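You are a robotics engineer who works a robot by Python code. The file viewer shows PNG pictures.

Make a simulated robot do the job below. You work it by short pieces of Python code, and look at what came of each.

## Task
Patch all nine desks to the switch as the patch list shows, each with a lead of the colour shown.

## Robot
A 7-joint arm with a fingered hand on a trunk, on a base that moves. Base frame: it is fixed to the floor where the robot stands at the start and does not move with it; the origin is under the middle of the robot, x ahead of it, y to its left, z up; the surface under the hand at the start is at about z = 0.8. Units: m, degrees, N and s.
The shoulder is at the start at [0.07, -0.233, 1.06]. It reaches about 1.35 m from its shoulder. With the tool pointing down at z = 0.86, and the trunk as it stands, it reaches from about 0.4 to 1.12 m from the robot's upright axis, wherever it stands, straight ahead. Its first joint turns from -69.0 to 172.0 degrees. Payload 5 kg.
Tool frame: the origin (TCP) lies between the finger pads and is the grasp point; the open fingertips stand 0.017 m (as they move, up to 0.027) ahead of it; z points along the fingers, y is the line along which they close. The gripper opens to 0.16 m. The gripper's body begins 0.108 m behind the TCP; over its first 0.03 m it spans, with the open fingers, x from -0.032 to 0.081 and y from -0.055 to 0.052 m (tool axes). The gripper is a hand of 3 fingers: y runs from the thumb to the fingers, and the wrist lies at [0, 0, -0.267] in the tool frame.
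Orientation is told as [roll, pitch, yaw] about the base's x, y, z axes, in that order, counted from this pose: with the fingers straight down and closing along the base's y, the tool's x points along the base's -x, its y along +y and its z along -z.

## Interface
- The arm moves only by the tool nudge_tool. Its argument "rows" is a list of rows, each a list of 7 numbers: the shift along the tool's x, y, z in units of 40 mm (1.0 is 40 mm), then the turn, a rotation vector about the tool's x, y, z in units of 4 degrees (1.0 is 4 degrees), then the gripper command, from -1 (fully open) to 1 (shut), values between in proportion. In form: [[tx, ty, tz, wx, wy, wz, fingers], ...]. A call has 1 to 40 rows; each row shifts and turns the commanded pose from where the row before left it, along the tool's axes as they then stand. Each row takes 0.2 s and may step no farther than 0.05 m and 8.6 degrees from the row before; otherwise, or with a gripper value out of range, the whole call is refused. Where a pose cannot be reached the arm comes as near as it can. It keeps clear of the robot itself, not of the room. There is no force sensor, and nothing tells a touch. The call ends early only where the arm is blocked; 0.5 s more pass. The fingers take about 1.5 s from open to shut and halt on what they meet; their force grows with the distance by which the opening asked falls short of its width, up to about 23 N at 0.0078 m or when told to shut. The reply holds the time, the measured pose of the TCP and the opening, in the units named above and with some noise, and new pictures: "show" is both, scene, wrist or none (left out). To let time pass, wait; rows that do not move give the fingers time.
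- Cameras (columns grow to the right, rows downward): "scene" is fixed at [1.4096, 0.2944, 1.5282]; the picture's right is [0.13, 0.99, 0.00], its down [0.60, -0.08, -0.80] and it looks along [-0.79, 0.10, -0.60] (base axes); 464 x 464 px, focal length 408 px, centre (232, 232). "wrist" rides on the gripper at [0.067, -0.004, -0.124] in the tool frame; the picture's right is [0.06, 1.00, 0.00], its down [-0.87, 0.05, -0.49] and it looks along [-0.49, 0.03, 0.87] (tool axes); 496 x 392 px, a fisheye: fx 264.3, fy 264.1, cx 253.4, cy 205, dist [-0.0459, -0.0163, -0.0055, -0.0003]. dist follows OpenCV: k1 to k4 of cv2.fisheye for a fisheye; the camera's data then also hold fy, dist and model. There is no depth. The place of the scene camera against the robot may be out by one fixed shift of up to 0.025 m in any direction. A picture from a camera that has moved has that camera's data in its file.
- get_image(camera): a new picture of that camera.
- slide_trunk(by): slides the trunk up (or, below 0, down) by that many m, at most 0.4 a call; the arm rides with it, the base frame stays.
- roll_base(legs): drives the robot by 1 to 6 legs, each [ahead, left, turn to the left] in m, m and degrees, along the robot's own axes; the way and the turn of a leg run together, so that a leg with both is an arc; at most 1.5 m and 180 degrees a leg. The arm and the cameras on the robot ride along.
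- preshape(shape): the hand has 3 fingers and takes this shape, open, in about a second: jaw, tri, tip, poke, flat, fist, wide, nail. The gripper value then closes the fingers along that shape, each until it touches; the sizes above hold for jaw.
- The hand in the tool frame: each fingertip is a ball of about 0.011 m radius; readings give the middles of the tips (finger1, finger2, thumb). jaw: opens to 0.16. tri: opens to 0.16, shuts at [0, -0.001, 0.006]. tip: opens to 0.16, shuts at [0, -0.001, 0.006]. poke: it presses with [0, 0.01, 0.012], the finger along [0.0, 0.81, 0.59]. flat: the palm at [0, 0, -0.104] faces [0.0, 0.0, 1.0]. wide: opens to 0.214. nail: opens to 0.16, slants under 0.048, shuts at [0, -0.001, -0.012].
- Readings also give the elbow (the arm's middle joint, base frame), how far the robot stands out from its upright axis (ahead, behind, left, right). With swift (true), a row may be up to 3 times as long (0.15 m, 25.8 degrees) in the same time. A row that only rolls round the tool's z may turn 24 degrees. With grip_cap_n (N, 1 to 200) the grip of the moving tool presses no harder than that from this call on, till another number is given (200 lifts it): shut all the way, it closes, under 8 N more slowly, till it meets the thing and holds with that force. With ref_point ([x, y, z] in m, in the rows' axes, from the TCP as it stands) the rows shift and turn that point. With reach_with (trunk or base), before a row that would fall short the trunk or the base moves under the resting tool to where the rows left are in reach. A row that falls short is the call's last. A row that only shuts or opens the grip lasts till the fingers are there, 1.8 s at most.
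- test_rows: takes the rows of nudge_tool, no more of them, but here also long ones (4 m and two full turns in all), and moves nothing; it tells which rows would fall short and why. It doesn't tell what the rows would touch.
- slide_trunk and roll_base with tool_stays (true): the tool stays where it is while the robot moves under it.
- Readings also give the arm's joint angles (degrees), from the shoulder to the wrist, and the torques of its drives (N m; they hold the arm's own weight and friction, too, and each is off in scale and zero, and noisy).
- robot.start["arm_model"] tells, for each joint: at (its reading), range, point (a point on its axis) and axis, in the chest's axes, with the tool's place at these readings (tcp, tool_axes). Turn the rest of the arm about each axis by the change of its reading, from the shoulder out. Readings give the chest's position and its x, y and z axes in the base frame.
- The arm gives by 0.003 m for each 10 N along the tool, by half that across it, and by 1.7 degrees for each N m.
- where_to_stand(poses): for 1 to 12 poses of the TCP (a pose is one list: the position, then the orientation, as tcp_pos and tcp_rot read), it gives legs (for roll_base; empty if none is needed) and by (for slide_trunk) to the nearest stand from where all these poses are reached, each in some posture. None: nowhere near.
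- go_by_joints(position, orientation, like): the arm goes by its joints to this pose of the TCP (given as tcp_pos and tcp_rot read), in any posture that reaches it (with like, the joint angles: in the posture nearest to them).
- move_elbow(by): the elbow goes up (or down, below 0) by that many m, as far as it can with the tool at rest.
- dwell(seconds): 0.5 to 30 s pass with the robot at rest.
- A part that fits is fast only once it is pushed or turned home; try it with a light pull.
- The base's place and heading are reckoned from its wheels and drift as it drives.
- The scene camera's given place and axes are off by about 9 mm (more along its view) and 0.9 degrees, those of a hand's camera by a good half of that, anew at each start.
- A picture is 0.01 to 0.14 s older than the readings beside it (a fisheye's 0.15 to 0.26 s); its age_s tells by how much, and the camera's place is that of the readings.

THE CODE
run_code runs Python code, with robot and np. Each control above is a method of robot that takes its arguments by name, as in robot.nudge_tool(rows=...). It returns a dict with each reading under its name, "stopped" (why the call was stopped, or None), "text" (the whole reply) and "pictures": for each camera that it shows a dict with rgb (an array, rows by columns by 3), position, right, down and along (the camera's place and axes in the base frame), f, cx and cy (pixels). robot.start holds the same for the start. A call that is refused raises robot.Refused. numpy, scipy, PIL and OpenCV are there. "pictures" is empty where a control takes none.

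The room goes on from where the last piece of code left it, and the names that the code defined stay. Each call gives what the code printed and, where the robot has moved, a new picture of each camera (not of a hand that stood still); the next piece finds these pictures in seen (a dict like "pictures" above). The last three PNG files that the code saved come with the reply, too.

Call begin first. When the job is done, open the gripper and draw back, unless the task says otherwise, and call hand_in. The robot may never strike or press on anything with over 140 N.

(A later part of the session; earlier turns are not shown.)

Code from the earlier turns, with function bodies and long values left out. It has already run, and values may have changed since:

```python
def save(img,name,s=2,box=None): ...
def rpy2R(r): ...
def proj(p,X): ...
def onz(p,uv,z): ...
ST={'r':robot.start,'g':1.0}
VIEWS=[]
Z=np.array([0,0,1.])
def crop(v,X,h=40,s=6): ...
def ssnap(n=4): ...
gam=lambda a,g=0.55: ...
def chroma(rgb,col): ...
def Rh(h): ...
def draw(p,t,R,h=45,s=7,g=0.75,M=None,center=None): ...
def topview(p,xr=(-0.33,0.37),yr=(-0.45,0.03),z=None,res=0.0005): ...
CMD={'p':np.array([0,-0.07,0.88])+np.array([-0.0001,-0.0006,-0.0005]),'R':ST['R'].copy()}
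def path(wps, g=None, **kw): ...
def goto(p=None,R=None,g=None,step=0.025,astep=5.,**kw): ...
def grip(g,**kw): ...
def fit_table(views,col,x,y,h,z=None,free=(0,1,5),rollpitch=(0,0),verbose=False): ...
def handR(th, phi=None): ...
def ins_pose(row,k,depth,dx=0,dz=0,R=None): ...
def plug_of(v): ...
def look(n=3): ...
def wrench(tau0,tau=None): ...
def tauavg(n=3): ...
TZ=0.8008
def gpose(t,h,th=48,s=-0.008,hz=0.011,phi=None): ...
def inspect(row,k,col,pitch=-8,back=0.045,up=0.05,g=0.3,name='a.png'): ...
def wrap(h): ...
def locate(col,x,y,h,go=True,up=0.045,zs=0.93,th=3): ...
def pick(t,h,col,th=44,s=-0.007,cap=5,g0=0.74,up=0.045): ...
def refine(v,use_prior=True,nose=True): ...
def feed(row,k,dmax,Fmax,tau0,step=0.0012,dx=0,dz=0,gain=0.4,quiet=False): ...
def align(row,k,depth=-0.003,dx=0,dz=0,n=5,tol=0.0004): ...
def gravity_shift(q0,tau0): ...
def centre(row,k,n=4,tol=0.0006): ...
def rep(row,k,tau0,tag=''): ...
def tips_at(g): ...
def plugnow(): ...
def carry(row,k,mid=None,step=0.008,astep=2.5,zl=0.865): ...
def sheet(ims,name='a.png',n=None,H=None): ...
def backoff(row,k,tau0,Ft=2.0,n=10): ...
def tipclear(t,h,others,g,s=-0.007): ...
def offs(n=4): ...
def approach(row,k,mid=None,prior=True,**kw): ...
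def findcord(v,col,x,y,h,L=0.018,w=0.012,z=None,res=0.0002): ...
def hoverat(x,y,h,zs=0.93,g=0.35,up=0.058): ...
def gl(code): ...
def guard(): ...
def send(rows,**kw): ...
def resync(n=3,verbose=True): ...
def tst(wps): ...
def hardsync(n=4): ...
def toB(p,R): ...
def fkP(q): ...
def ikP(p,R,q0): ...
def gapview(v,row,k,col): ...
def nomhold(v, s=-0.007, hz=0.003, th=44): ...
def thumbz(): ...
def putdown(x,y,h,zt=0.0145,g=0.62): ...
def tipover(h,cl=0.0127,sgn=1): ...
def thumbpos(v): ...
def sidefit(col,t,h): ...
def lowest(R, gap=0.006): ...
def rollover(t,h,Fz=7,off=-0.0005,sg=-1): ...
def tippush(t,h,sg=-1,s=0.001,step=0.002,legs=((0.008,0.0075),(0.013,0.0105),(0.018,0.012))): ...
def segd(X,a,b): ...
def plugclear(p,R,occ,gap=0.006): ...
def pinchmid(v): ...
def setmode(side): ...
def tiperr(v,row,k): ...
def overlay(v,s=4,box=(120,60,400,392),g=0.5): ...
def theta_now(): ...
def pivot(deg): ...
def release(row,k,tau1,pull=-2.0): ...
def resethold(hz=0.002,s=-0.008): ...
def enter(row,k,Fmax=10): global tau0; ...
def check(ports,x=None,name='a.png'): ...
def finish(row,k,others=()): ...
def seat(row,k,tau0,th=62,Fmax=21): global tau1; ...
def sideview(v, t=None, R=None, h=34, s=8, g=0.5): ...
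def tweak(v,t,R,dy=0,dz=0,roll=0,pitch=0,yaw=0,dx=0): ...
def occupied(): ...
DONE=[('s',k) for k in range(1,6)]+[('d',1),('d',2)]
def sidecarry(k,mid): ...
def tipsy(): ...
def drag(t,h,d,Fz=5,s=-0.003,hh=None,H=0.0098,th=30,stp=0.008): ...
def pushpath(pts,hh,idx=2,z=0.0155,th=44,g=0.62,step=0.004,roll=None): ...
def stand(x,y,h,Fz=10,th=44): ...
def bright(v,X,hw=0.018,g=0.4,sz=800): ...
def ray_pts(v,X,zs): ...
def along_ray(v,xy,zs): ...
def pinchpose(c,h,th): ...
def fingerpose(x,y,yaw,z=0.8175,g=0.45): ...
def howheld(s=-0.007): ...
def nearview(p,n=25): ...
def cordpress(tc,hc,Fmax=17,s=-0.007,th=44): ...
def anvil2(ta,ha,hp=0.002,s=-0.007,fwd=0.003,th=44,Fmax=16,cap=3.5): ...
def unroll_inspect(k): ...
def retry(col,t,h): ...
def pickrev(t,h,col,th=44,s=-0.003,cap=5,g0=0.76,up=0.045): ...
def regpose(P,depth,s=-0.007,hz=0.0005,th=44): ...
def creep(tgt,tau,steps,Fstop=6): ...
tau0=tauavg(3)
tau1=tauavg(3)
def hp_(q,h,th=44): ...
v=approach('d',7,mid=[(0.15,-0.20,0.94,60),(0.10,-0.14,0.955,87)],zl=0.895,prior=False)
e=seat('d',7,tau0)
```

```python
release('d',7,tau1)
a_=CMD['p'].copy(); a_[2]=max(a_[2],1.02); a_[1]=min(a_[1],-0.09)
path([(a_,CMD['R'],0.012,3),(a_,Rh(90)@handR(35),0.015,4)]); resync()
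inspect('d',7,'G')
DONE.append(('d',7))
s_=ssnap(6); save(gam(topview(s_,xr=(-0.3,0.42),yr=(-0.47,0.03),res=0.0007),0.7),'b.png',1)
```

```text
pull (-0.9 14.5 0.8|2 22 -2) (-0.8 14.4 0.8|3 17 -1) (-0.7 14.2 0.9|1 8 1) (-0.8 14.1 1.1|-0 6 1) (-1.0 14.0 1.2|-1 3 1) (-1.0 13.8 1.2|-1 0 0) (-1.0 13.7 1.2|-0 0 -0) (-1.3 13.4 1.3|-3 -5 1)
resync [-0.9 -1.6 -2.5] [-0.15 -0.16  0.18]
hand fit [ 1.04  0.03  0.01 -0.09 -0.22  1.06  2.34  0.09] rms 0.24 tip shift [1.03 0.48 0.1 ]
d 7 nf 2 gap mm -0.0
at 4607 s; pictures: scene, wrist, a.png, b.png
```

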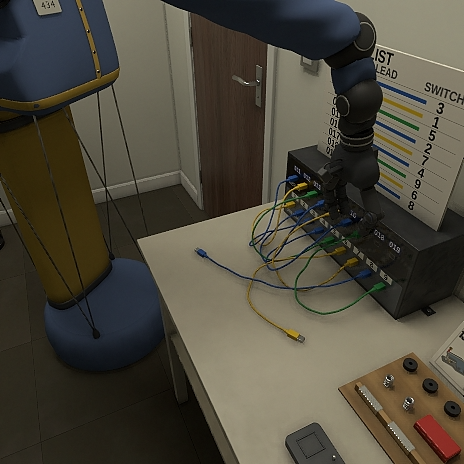

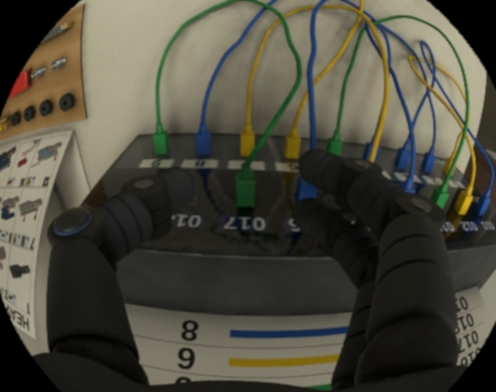

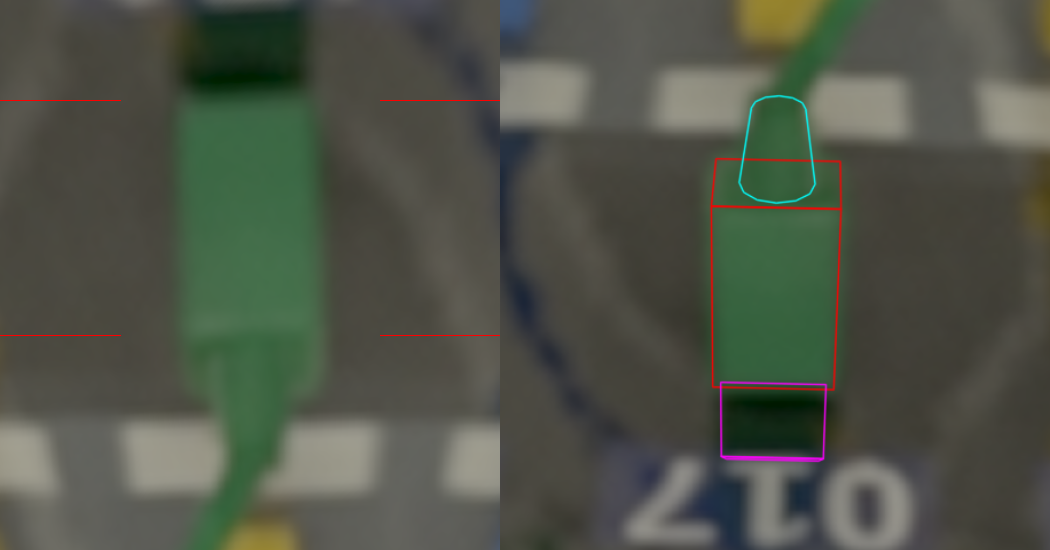

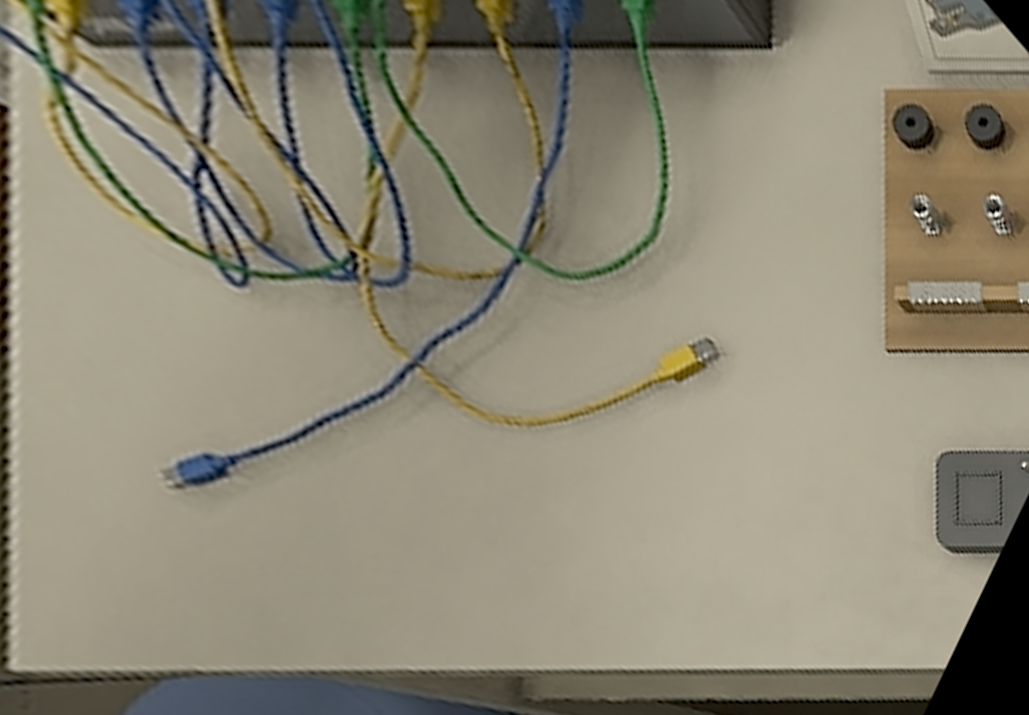

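```python
W_=[(np.array([0.16,-0.2,1.0]),rpy2R([0,-10,70])),hp_((0.29,-0.245,0.90),45),hp_((0.295,-0.24,0.865),45)]
tst(W_)
path([(w_[0],w_[1],0.015,4) for w_ in W_],g=0.3); resync()
v=look(12); print(v.get('nf'))
C_=np.array([0.32,-0.213,0.806])
sheet([gam(crop(v,C_,60,7),0.7),gam(topview(v,xr=(0.27,0.41),yr=(-0.27,-0.13),z=TZ,res=0.0002),0.7)],H=840)
vB1_=v
```

```text
13 every row is in reach
fingertips at the last pose, as now bent (base frame): [[0.927, 0.525, 0.874], [0.947, 0.537, 0.892], [0.99, 0.479, 0.858]]
resync [ 0.3 -0.   0.3] [-0.11  0.11 -0.08]
0
at 4616 s; pictures: scene, wrist, a.png
```

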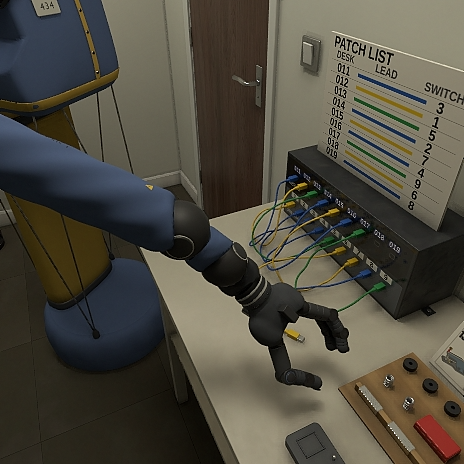

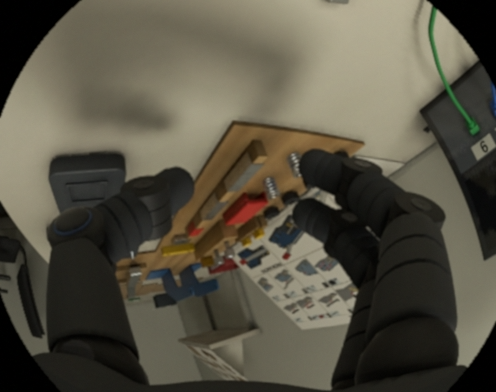

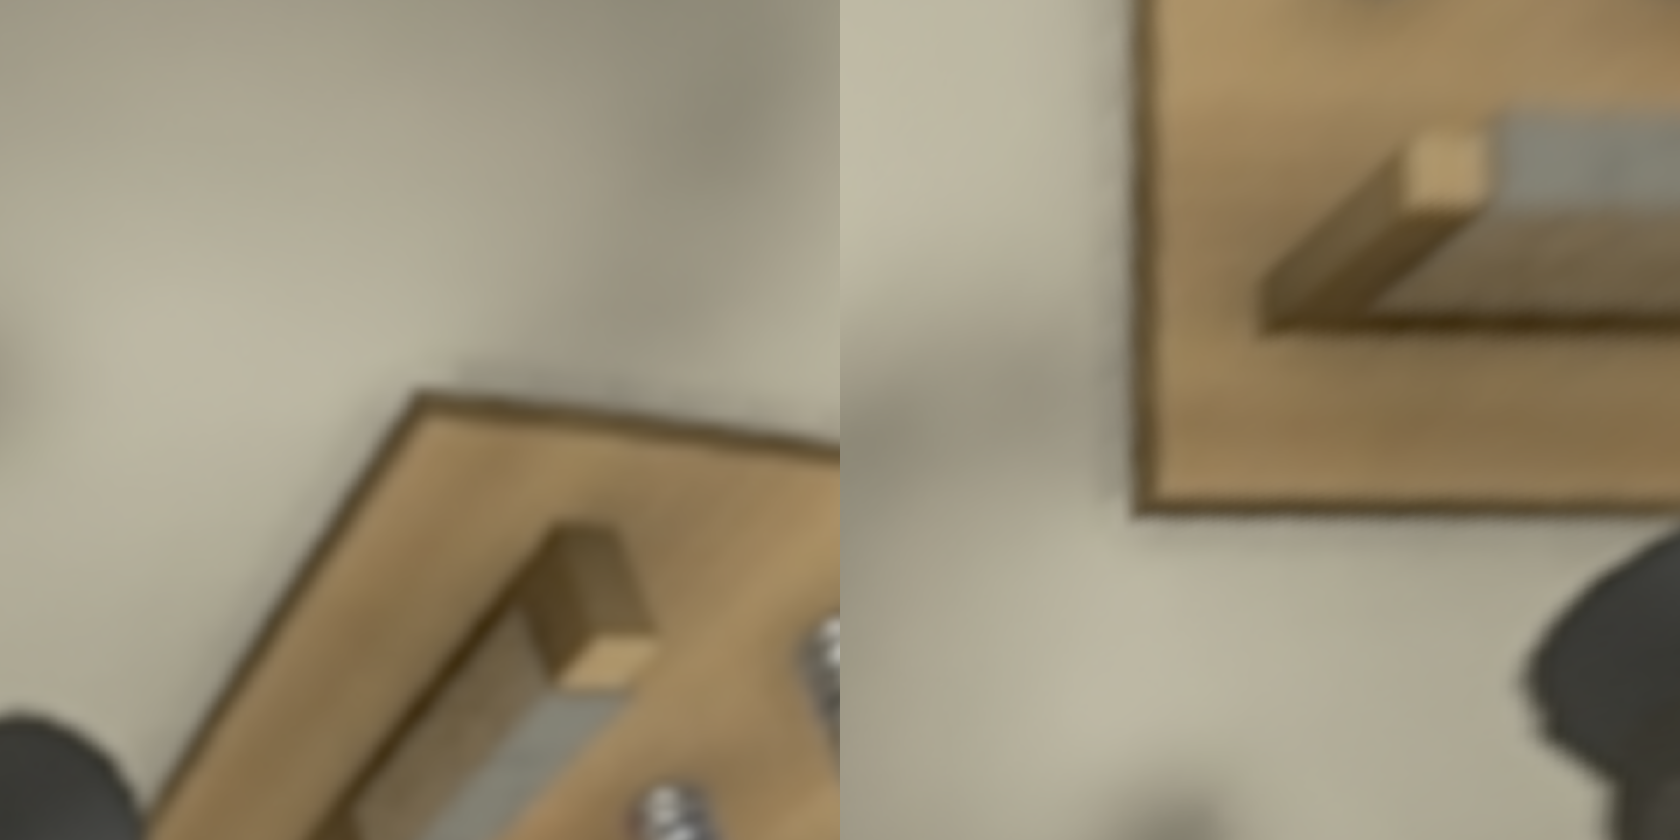

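```python
path([(CMD['p']+Z*0.08,None,0.015)])
v=hoverat(-0.15,-0.296,45,zs=0.97)
t,Rp_,h,rms_=fit_table([v],'B',-0.1564,-0.2984,198,verbose=True); h=wrap(h); resync()
sheet([draw(v,t,Rp_,40,6),gam(v['rgb'],0.7)],H=600)
print(t,h,ST['r']['joint angles'])
for hh_ in (h-180,30,45):
    pg_,Rg_=gpose(t,hh_,44,0.003)
    print(hh_,end=' '); tst([(pg_+Z*0.045,Rg_),(pg_,Rg_),(pg_+Z*0.03,Rg_)])
```

```text
plug B [-0.1574 -0.2996  0.8057] h -160.6 rms 0.044 rp [0. 0.]
resync [-0.6  2.7 -0.2] [-0.03  0.05 -0.11]
[-0.1574 -0.2996  0.8057] 199.43590775021687 [85.9, 38.5, -113.6, 109.7, -62.7, -13.4, 69.2]
19.43590775021687 10 every row is in reach
fingertips at the last pose, as now bent (base frame): [[0.537, 0.331, 0.848], [0.561, 0.332, 0.866], [0.571, 0.265, 0.833]]
30 9 every row is in reach
fingertips at the last pose, as now bent (base frame): [[0.531, 0.328, 0.848], [0.554, 0.334, 0.866], [0.577, 0.27, 0.833]]
45 8 every row is in reach
fingertips at the last pose, as now bent (base frame): [[0.524, 0.322, 0.848], [0.544, 0.334, 0.866], [0.583, 0.278, 0.833]]
at 4626 s; pictures: scene, wrist, a.png
```

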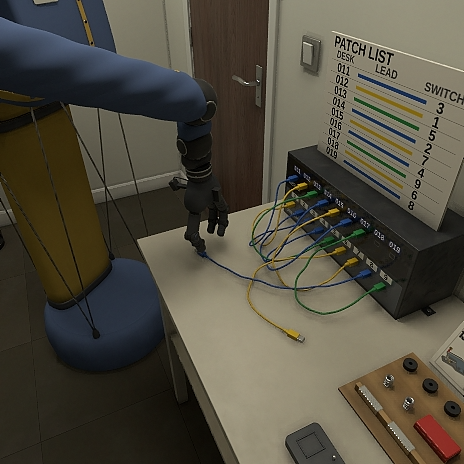

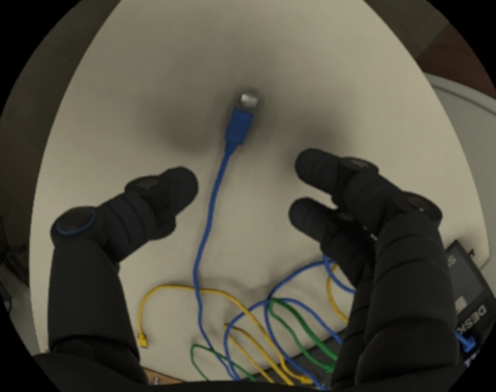

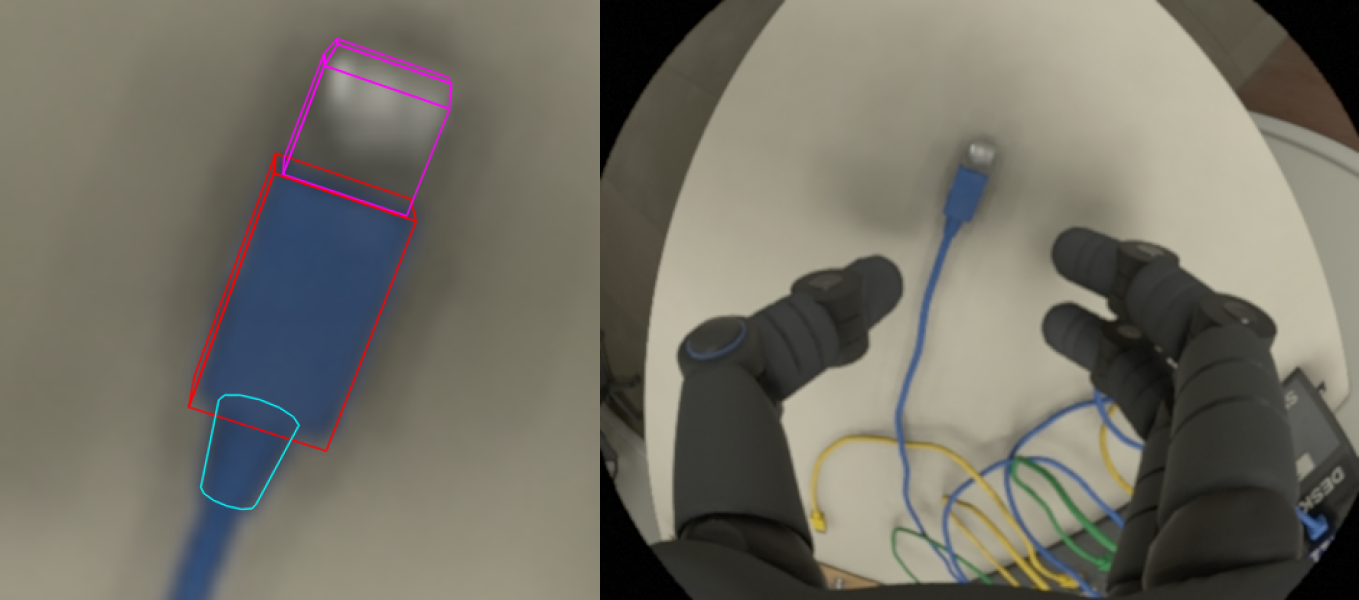

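```python
setmode(False)
zc_=TZ+0.038
pg_,Rg_=gpose(t,h-180,44,0.003)
W_=[hp_((-0.10,-0.348,zc_),45),hp_((-0.02,-0.38,zc_),75),hp_((0.06,-0.38,zc_),110),hp_((0.13,-0.355,zc_),140),hp_((0.165,-0.335,zc_),155),hp_((0.165,-0.335,TZ+0.01),155)]
tst([(pg_+Z*0.03,Rg_)]+W_)
```

```text
28 every row is in reach
fingertips at the last pose, as now bent (base frame): [[0.856, 0.333, 0.817], [0.838, 0.348, 0.836], [0.876, 0.405, 0.804]]
at 4626 s; pictures: scene, wrist
```

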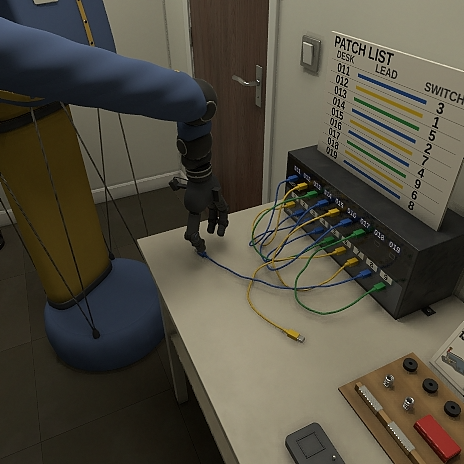

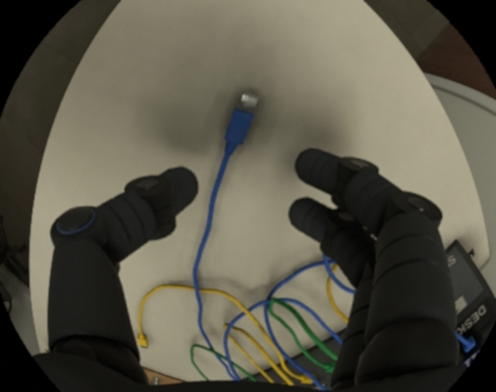

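```python
ims=pickrev(t,h,'B',g0=0.77)
path([(w_[0],w_[1],0.012,4) for w_ in W_[:-1]])
v=look(2); dd_=np.linalg.norm(v['tips'][0]-v['tips'][2]); print('tips %.1f'%(1000*dd_)); ims.append(gam(crop(v,pinchmid(v),36,6),0.7))
if dd_>0.027:
    tau0=tauavg(2); goto(CMD['p']-Z*0.014,step=0.005)
    for i_ in range(12):
        z_=thumbz(); F_=wrench(tau0)
        if F_[2]<-3.5 or z_<0.0145: break
        goto(CMD['p']-Z*0.002,step=0.002)
    print('down at %.1f'%(z_*1000),np.round(F_,1))
    grip(0.7,grip_cap_n=200); goto(CMD['p']+Z*0.05,step=0.008)
v=look(3); ims.append(gam(v['rgb'],0.7))
sheet(ims)
s_=ssnap(6); save(gam(topview(s_,xr=(-0.3,0.42),yr=(-0.47,0.03),res=0.0007),0.7),'b.png',1)
```

```text
resync [ 0.2  0.6 -0.1] [0.18 0.16 0.14]
hand fit [ 0.05 -0.27  0.73 -1.13  1.13  0.35  1.38 -5.11] rms 0.43 tip shift [ 0.05 -0.13  0.25]
touch 5.1 pressed 3.9 [  0.1   3.2 -11.7]
tips 33.4
tips 25.0
at 4658 s; pictures: scene, wrist, a.png, b.png
```

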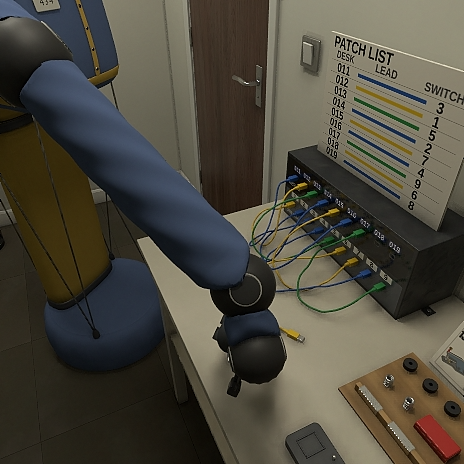

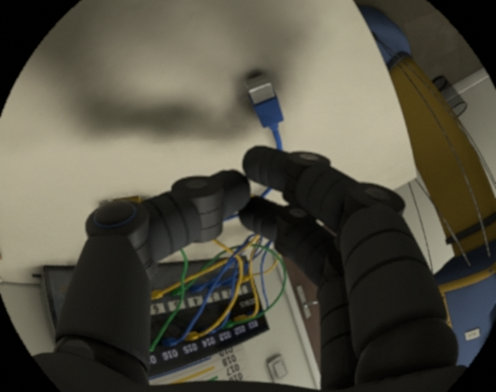

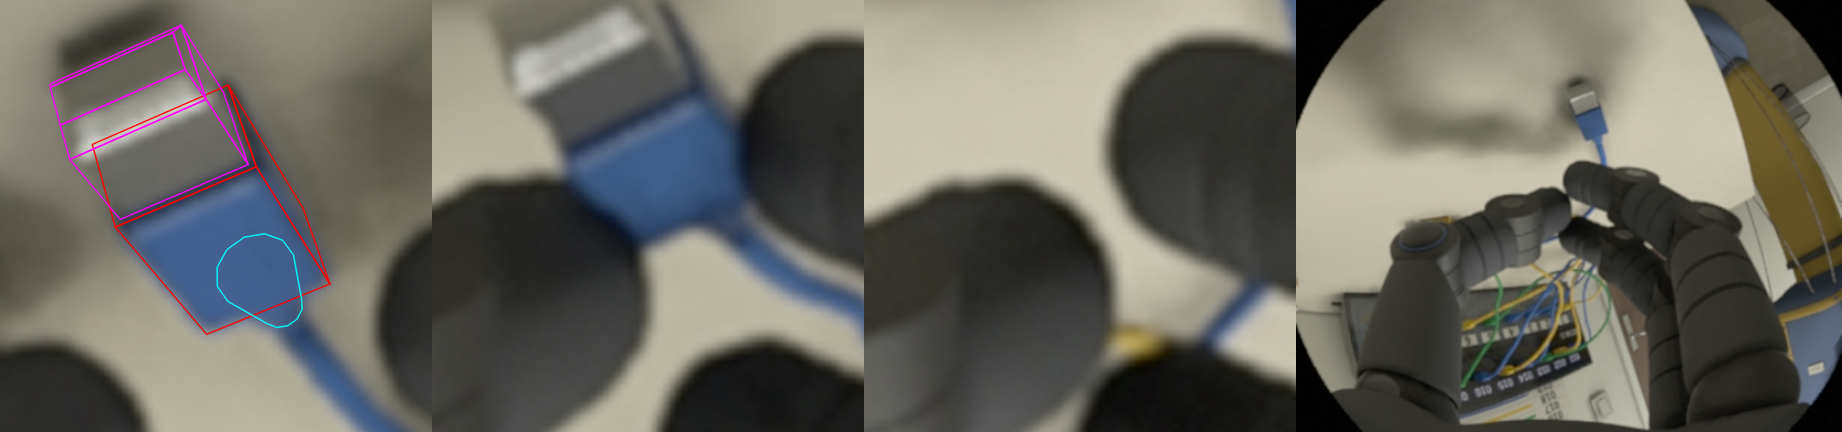

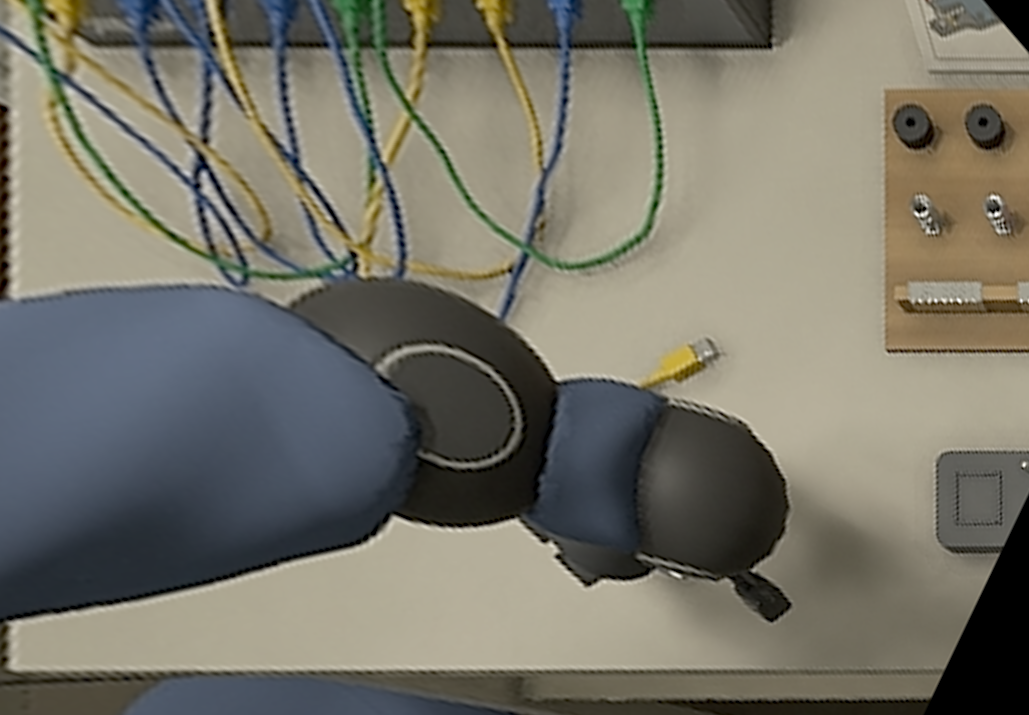

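```python
X_=onz(v,np.array([[268.,110.]]),TZ+0.007)[0]; print(X_)
grip(0.5,grip_cap_n=200)
path([(CMD['p']+Z*0.07,None,0.012),(np.array([0.15,-0.34,0.93]),rpy2R([0,-15,80]),0.02,5)])
ta,ha,v,ima_=locate('B',X_[0],X_[1],-25,go=True,zs=0.92); ha=wrap(ha); print(ta,ha)
sheet([ima_,gam(v['rgb'],0.7)],H=600)
s_=ssnap(6); save(gam(topview(s_,xr=(-0.3,0.42),yr=(-0.47,0.03),res=0.0007),0.7),'b.png',1)
```

```text
[ 0.1595 -0.3627  0.8078]
plug B [ 0.1583 -0.3618  0.8057] h -24.3 rms 0.042 rp [0. 0.]
[ 0.1583 -0.3618  0.8057] -24.264502793929267
at 4671 s; pictures: scene, wrist, a.png, b.png
```

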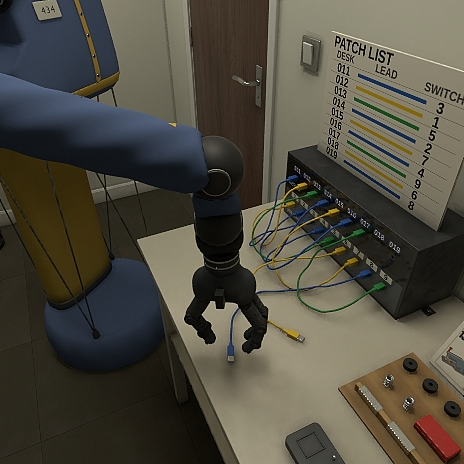

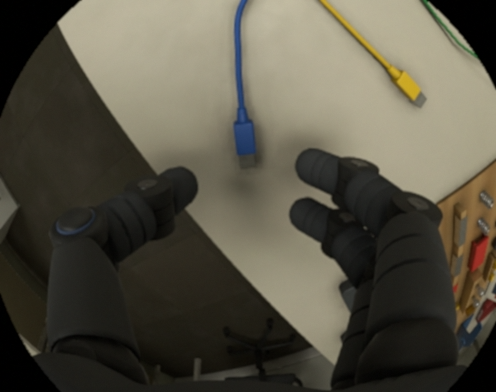

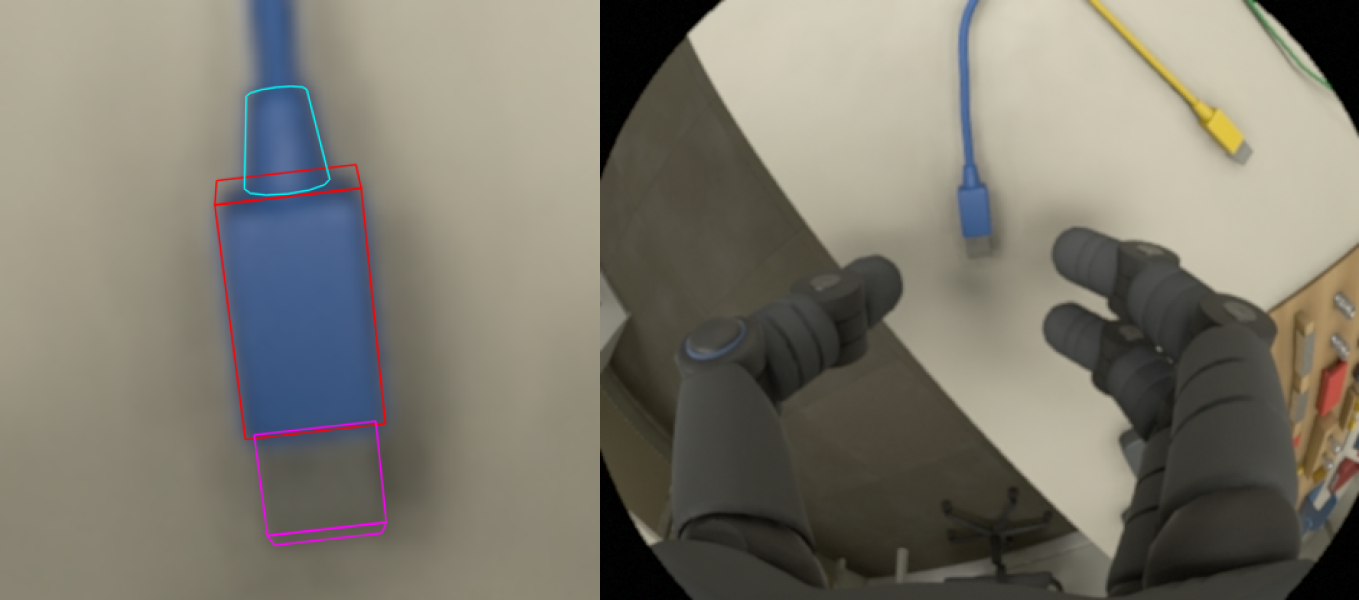

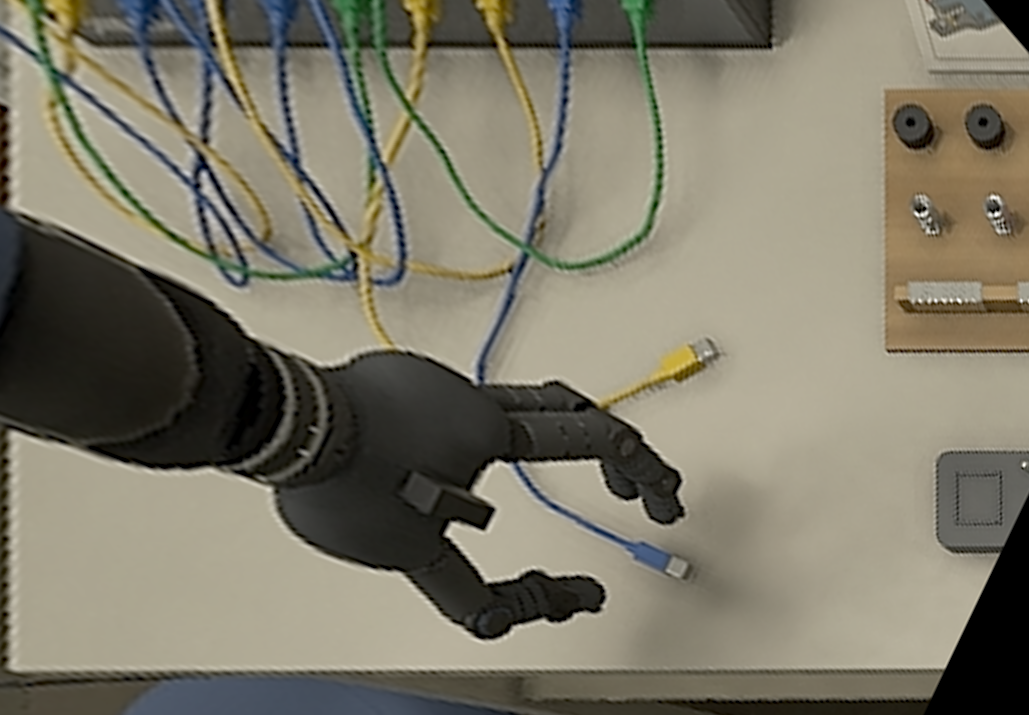

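```python
t,h,v,im=locate('Y',0.1767,-0.2255,28,go=True,zs=0.9); h=wrap(h); print(t,h)
resync()
sheet([im,gam(v['rgb'],0.7)],'b.png')
pg_,Rg_=gpose(ta,ha,44,-0.004); tst([(pg_+Z*0.04,Rg_),(pg_+Z*0.005,Rg_)])
setmode(False)
ims=pick(t,h,'Y',g0=0.77)
print([round(1000*float(np.linalg.norm(np.array(v_['tips'][0])-np.array(v_['tips'][2]))),1) for v_ in VIEWS[-4:] if v_ is not None and 'tips' in v_])
sheet(ims+howheld())
```

```text
plug Y [ 0.1778 -0.2259  0.8057] h 28.5 rms 0.048 rp [0. 0.]
[ 0.1778 -0.2259  0.8057] 28.529214282143414
resync [-3.7 -3.4  1.8] [0.08 0.08 0.09]
11 every row is in reach
fingertips at the last pose, as now bent (base frame): [[0.876, 0.378, 0.824], [0.894, 0.363, 0.843], [0.856, 0.306, 0.809]]
hand fit [ 0.02  0.87  1.02 -0.2  -0.14  0.32  1.53 -2.42] rms 0.22 tip shift [0.02 1.01 1.08]
touch 4.8 pressed 4.2 [  0.3  -0.9 -11.3]
hand fit [ 0.04 -1.47 -1.37  0.89  3.54  1.71  1.7  -3.14] rms 0.29 tip shift [-0.02 -0.72 -2.88]
hand fit [ 0.02 -0.95 -1.51 -0.07  2.85 -4.94 -0.7  -3.88] rms 0.28 tip shift [-0.11 -3.06 -2.72]
tips in plug frame [[-7.5, 16.2, 7.1], [9.0, -1.6, 26.2], [-5.6, -16.9, 9.0]] gap 0.004
[75.3, 42.1, 32.7, 33.2]
at 4701 s; pictures: scene, wrist, b.png, a.png
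```

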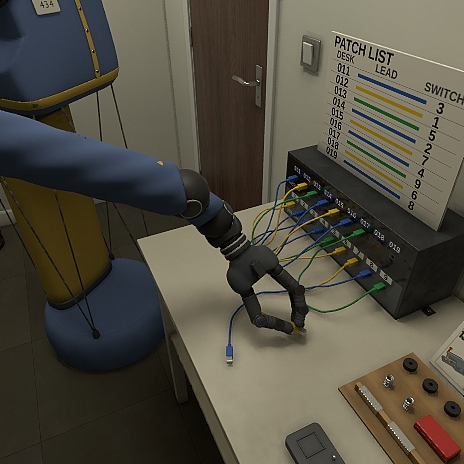

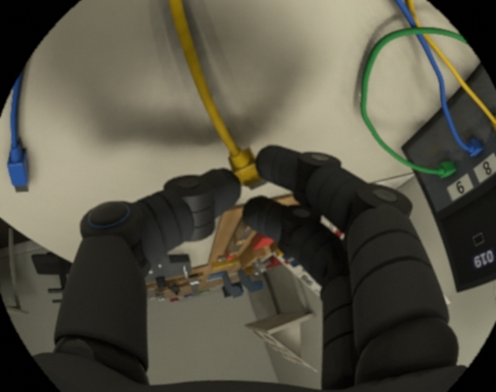

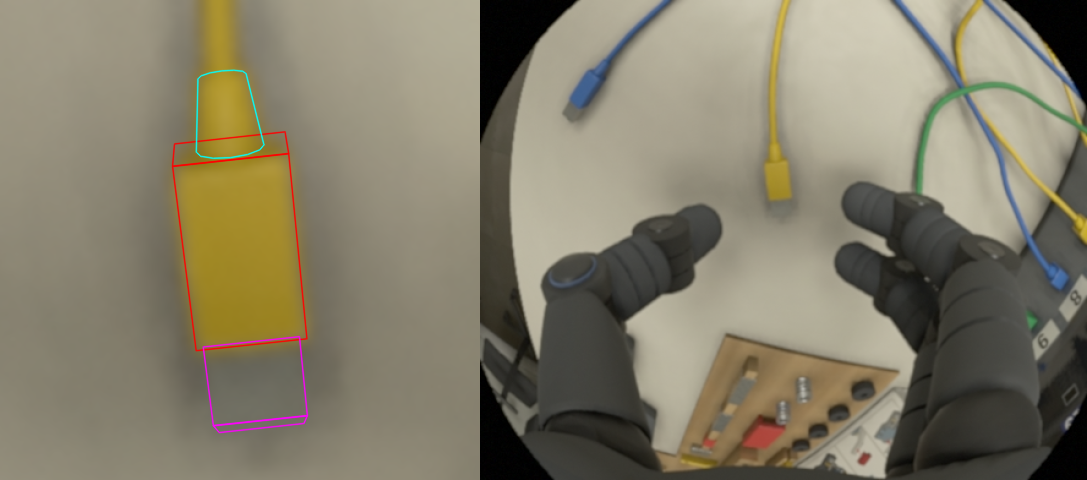

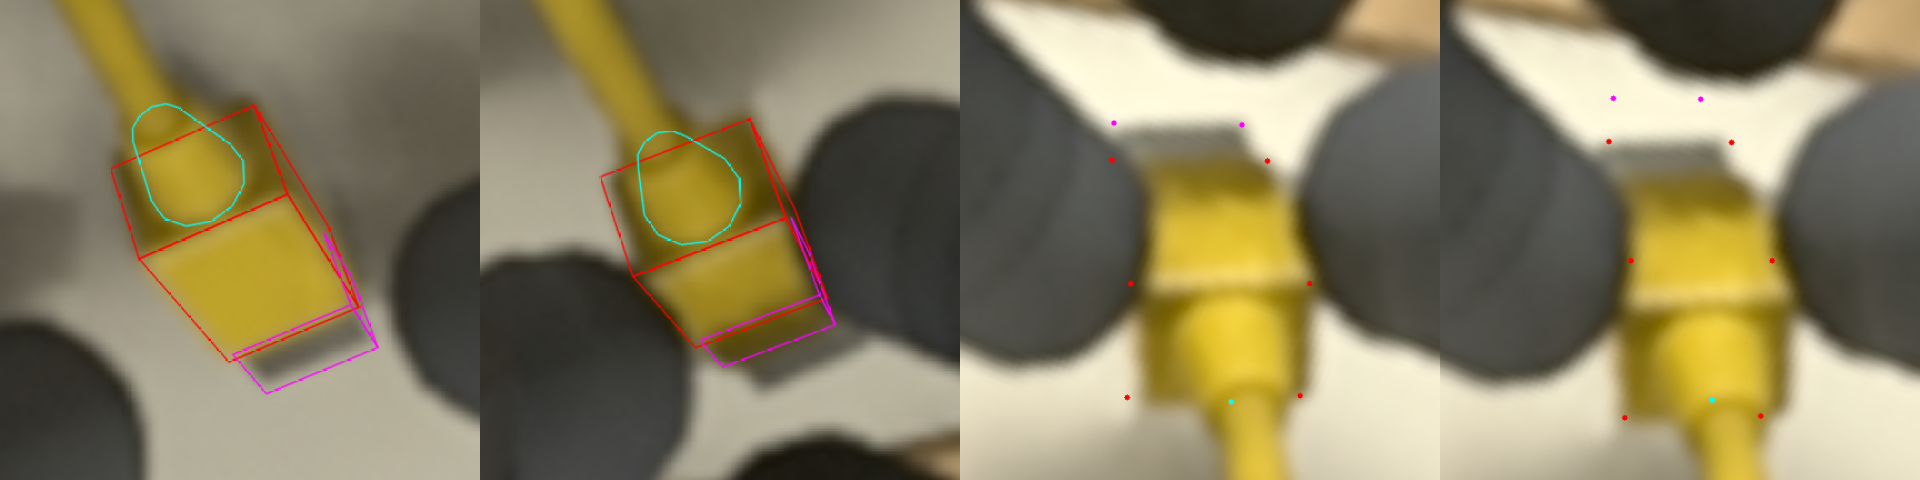

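```python
path([(w_[0],w_[1],0.009,3) for w_ in [hp_((0.175,-0.29,TZ+0.045),0),hp_((ta[0]-0.004,ta[1]+0.002,TZ+0.055),ha)]])
v=look(2); dd_=np.linalg.norm(v['tips'][0]-v['tips'][2]); print('tips %.1f'%(1000*dd_))
ta2_,Rp_,ha2_,rms_=fit_table([v],'B',ta[0],ta[1],ha,verbose=True); ima_=draw(v,ta2_,Rp_,40,6)
if dd_>0.0312 and np.linalg.norm(ta2_-ta)<0.012 and rms_<0.12:
    if np.linalg.norm(ta2_-ta)>0.0025: ta,ha=ta2_,wrap(ha2_)
    v,ims=anvil2(ta,ha,hp=0.002,Fmax=12,cap=5)
    sheet([ima_]+ims)
else: sheet([ima_,gam(v['rgb'],0.7)]+howheld())
```

```text
tips 33.3
plug B [ 0.1536 -0.3592  0.8057] h -33.1 rms 0.228 rp [0. 0.]
at 4706 s; pictures: scene, wrist, a.png
```

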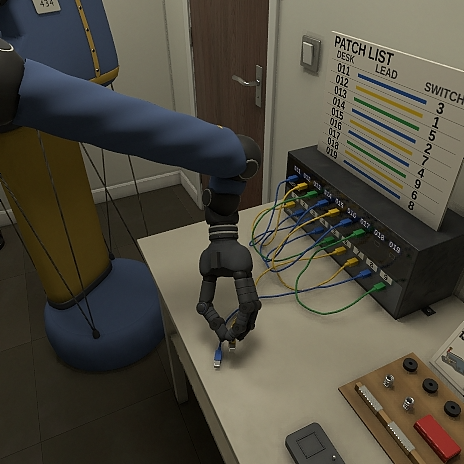

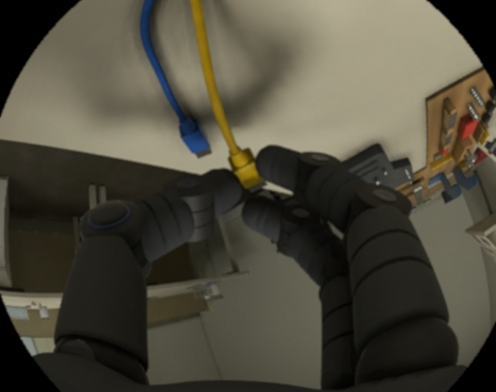

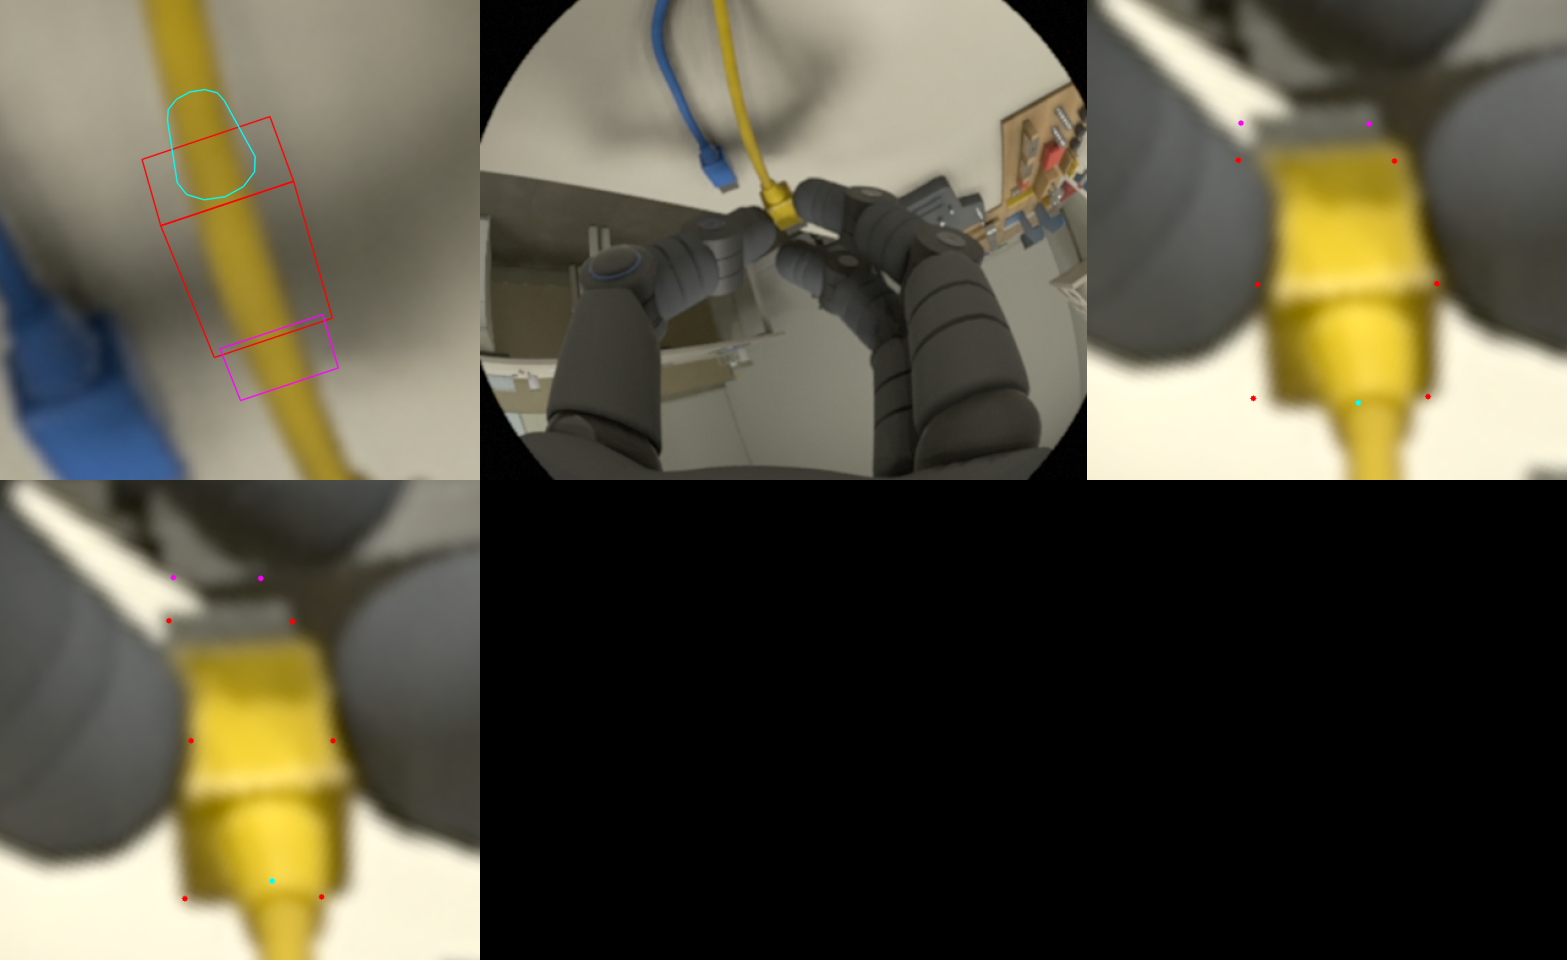

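```python
X_=onz(v,np.array([[195.,137.]]),TZ+0.007)[0]
ta,Rp_,ha,rms_=fit_table([v],'B',X_[0],X_[1],-30,verbose=True); ims_=[draw(v,ta,Rp_,40,6)]
ok_=False
for i_ in range(3):
    w_=hp_(np.array([ta[0],ta[1],TZ+0.048])+Rh(ha)@np.array([-0.004,0.004,0]),ha); goto(w_[0],w_[1],step=0.007,astep=2.5)
    v=look(2); dd_=np.linalg.norm(v['tips'][0]-v['tips'][2])
    c_=chroma(v['rgb'],'B'); u_=np.array(proj(v,ta[None]))[0]; y0_,x0_=int(u_[1]),int(u_[0])
    ta2_,Rp_,ha2_,rms_=fit_table([v],'B',ta[0],ta[1],ha,verbose=True); ims_.append(draw(v,ta2_,Rp_,40,6)); mv_=np.linalg.norm(ta2_-ta); print('tips %.1f moved %.1f'%(1000*dd_,1000*mv_))
    ta,ha=ta2_,wrap(ha2_)
    if mv_<0.003: ok_=True; break
sheet(ims_+[gam(v['rgb'],0.7)])
```

```text
plug B [ 0.1602 -0.3904  0.8057] h -29.5 rms 0.061 rp [0. 0.]
plug B [ 0.1615 -0.3905  0.8057] h -33.5 rms 0.270 rp [0. 0.]
tips 33.3 moved 1.3
at 4708 s; pictures: scene, wrist, a.png
```

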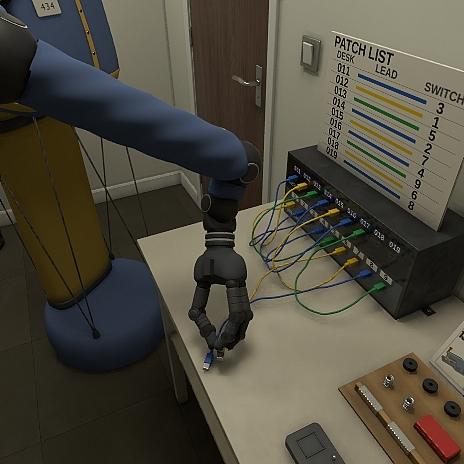

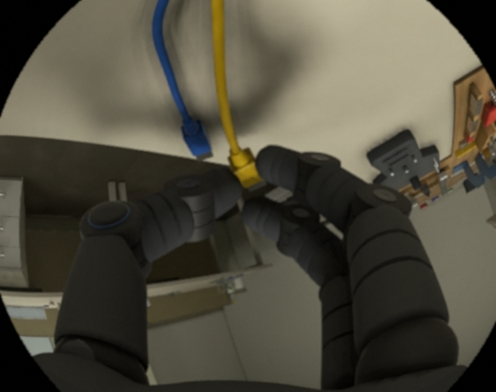

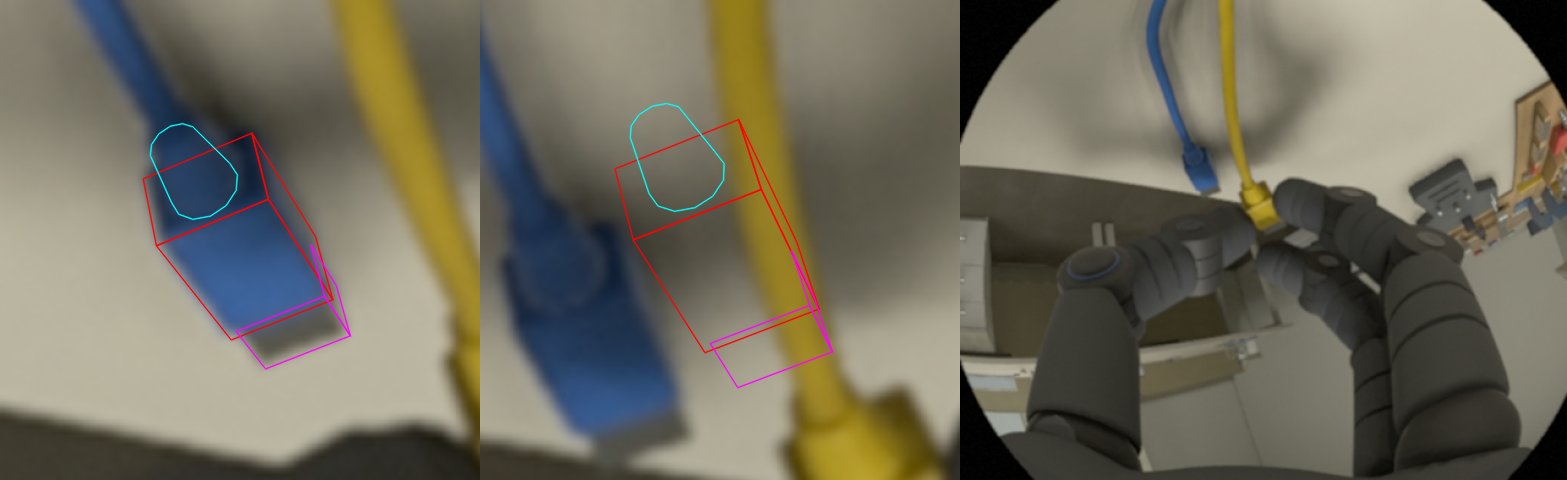

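```python
X_=onz(v,np.array([[197.,139.]]),TZ+0.007)[0]
ta,Rp_,ha,rms_=fit_table([v],'B',X_[0],X_[1],-35,verbose=True)
s_=ssnap(6); sheet([gam(s_['rgb'][200:400,160:360],0.7),draw(v,ta,Rp_,40,6)],H=900)
print(pinchmid(v))
```

```text
plug B [ 0.1587 -0.4099  0.8057] h -38.7 rms 0.080 rp [0. 0.]
[ 0.162  -0.3827  0.8495]
at 4708 s; pictures: a.png
```

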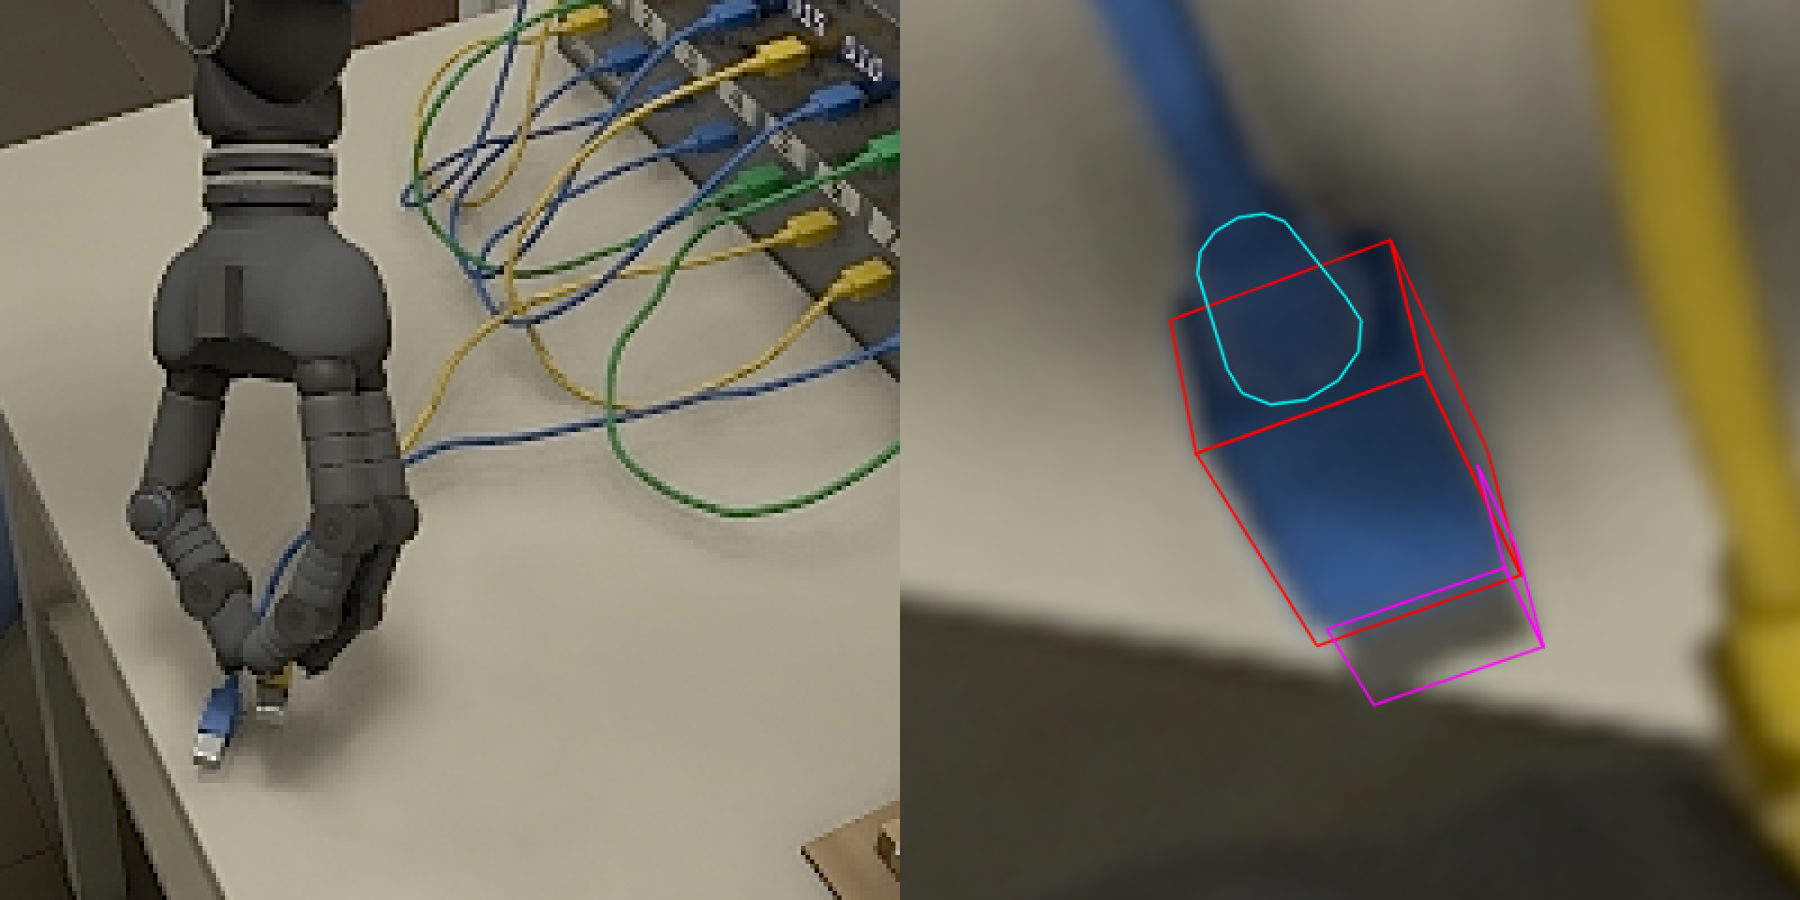

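```python
path([(w_[0],w_[1],0.007,3) for w_ in [hp_((0.17,-0.345,TZ+0.05),-20),hp_((0.18,-0.27,TZ+0.055),0)]])
v=look(2); print('tips %.1f'%(1000*np.linalg.norm(v['tips'][0]-v['tips'][2])))
s_=ssnap(4); sheet([gam(topview(s_,xr=(-0.1,0.35),yr=(-0.46,-0.03),res=0.0006),0.7),gam(v['rgb'],0.7)],H=700)
```

```text
tips 33.3
at 4713 s; pictures: scene, wrist, a.png
```

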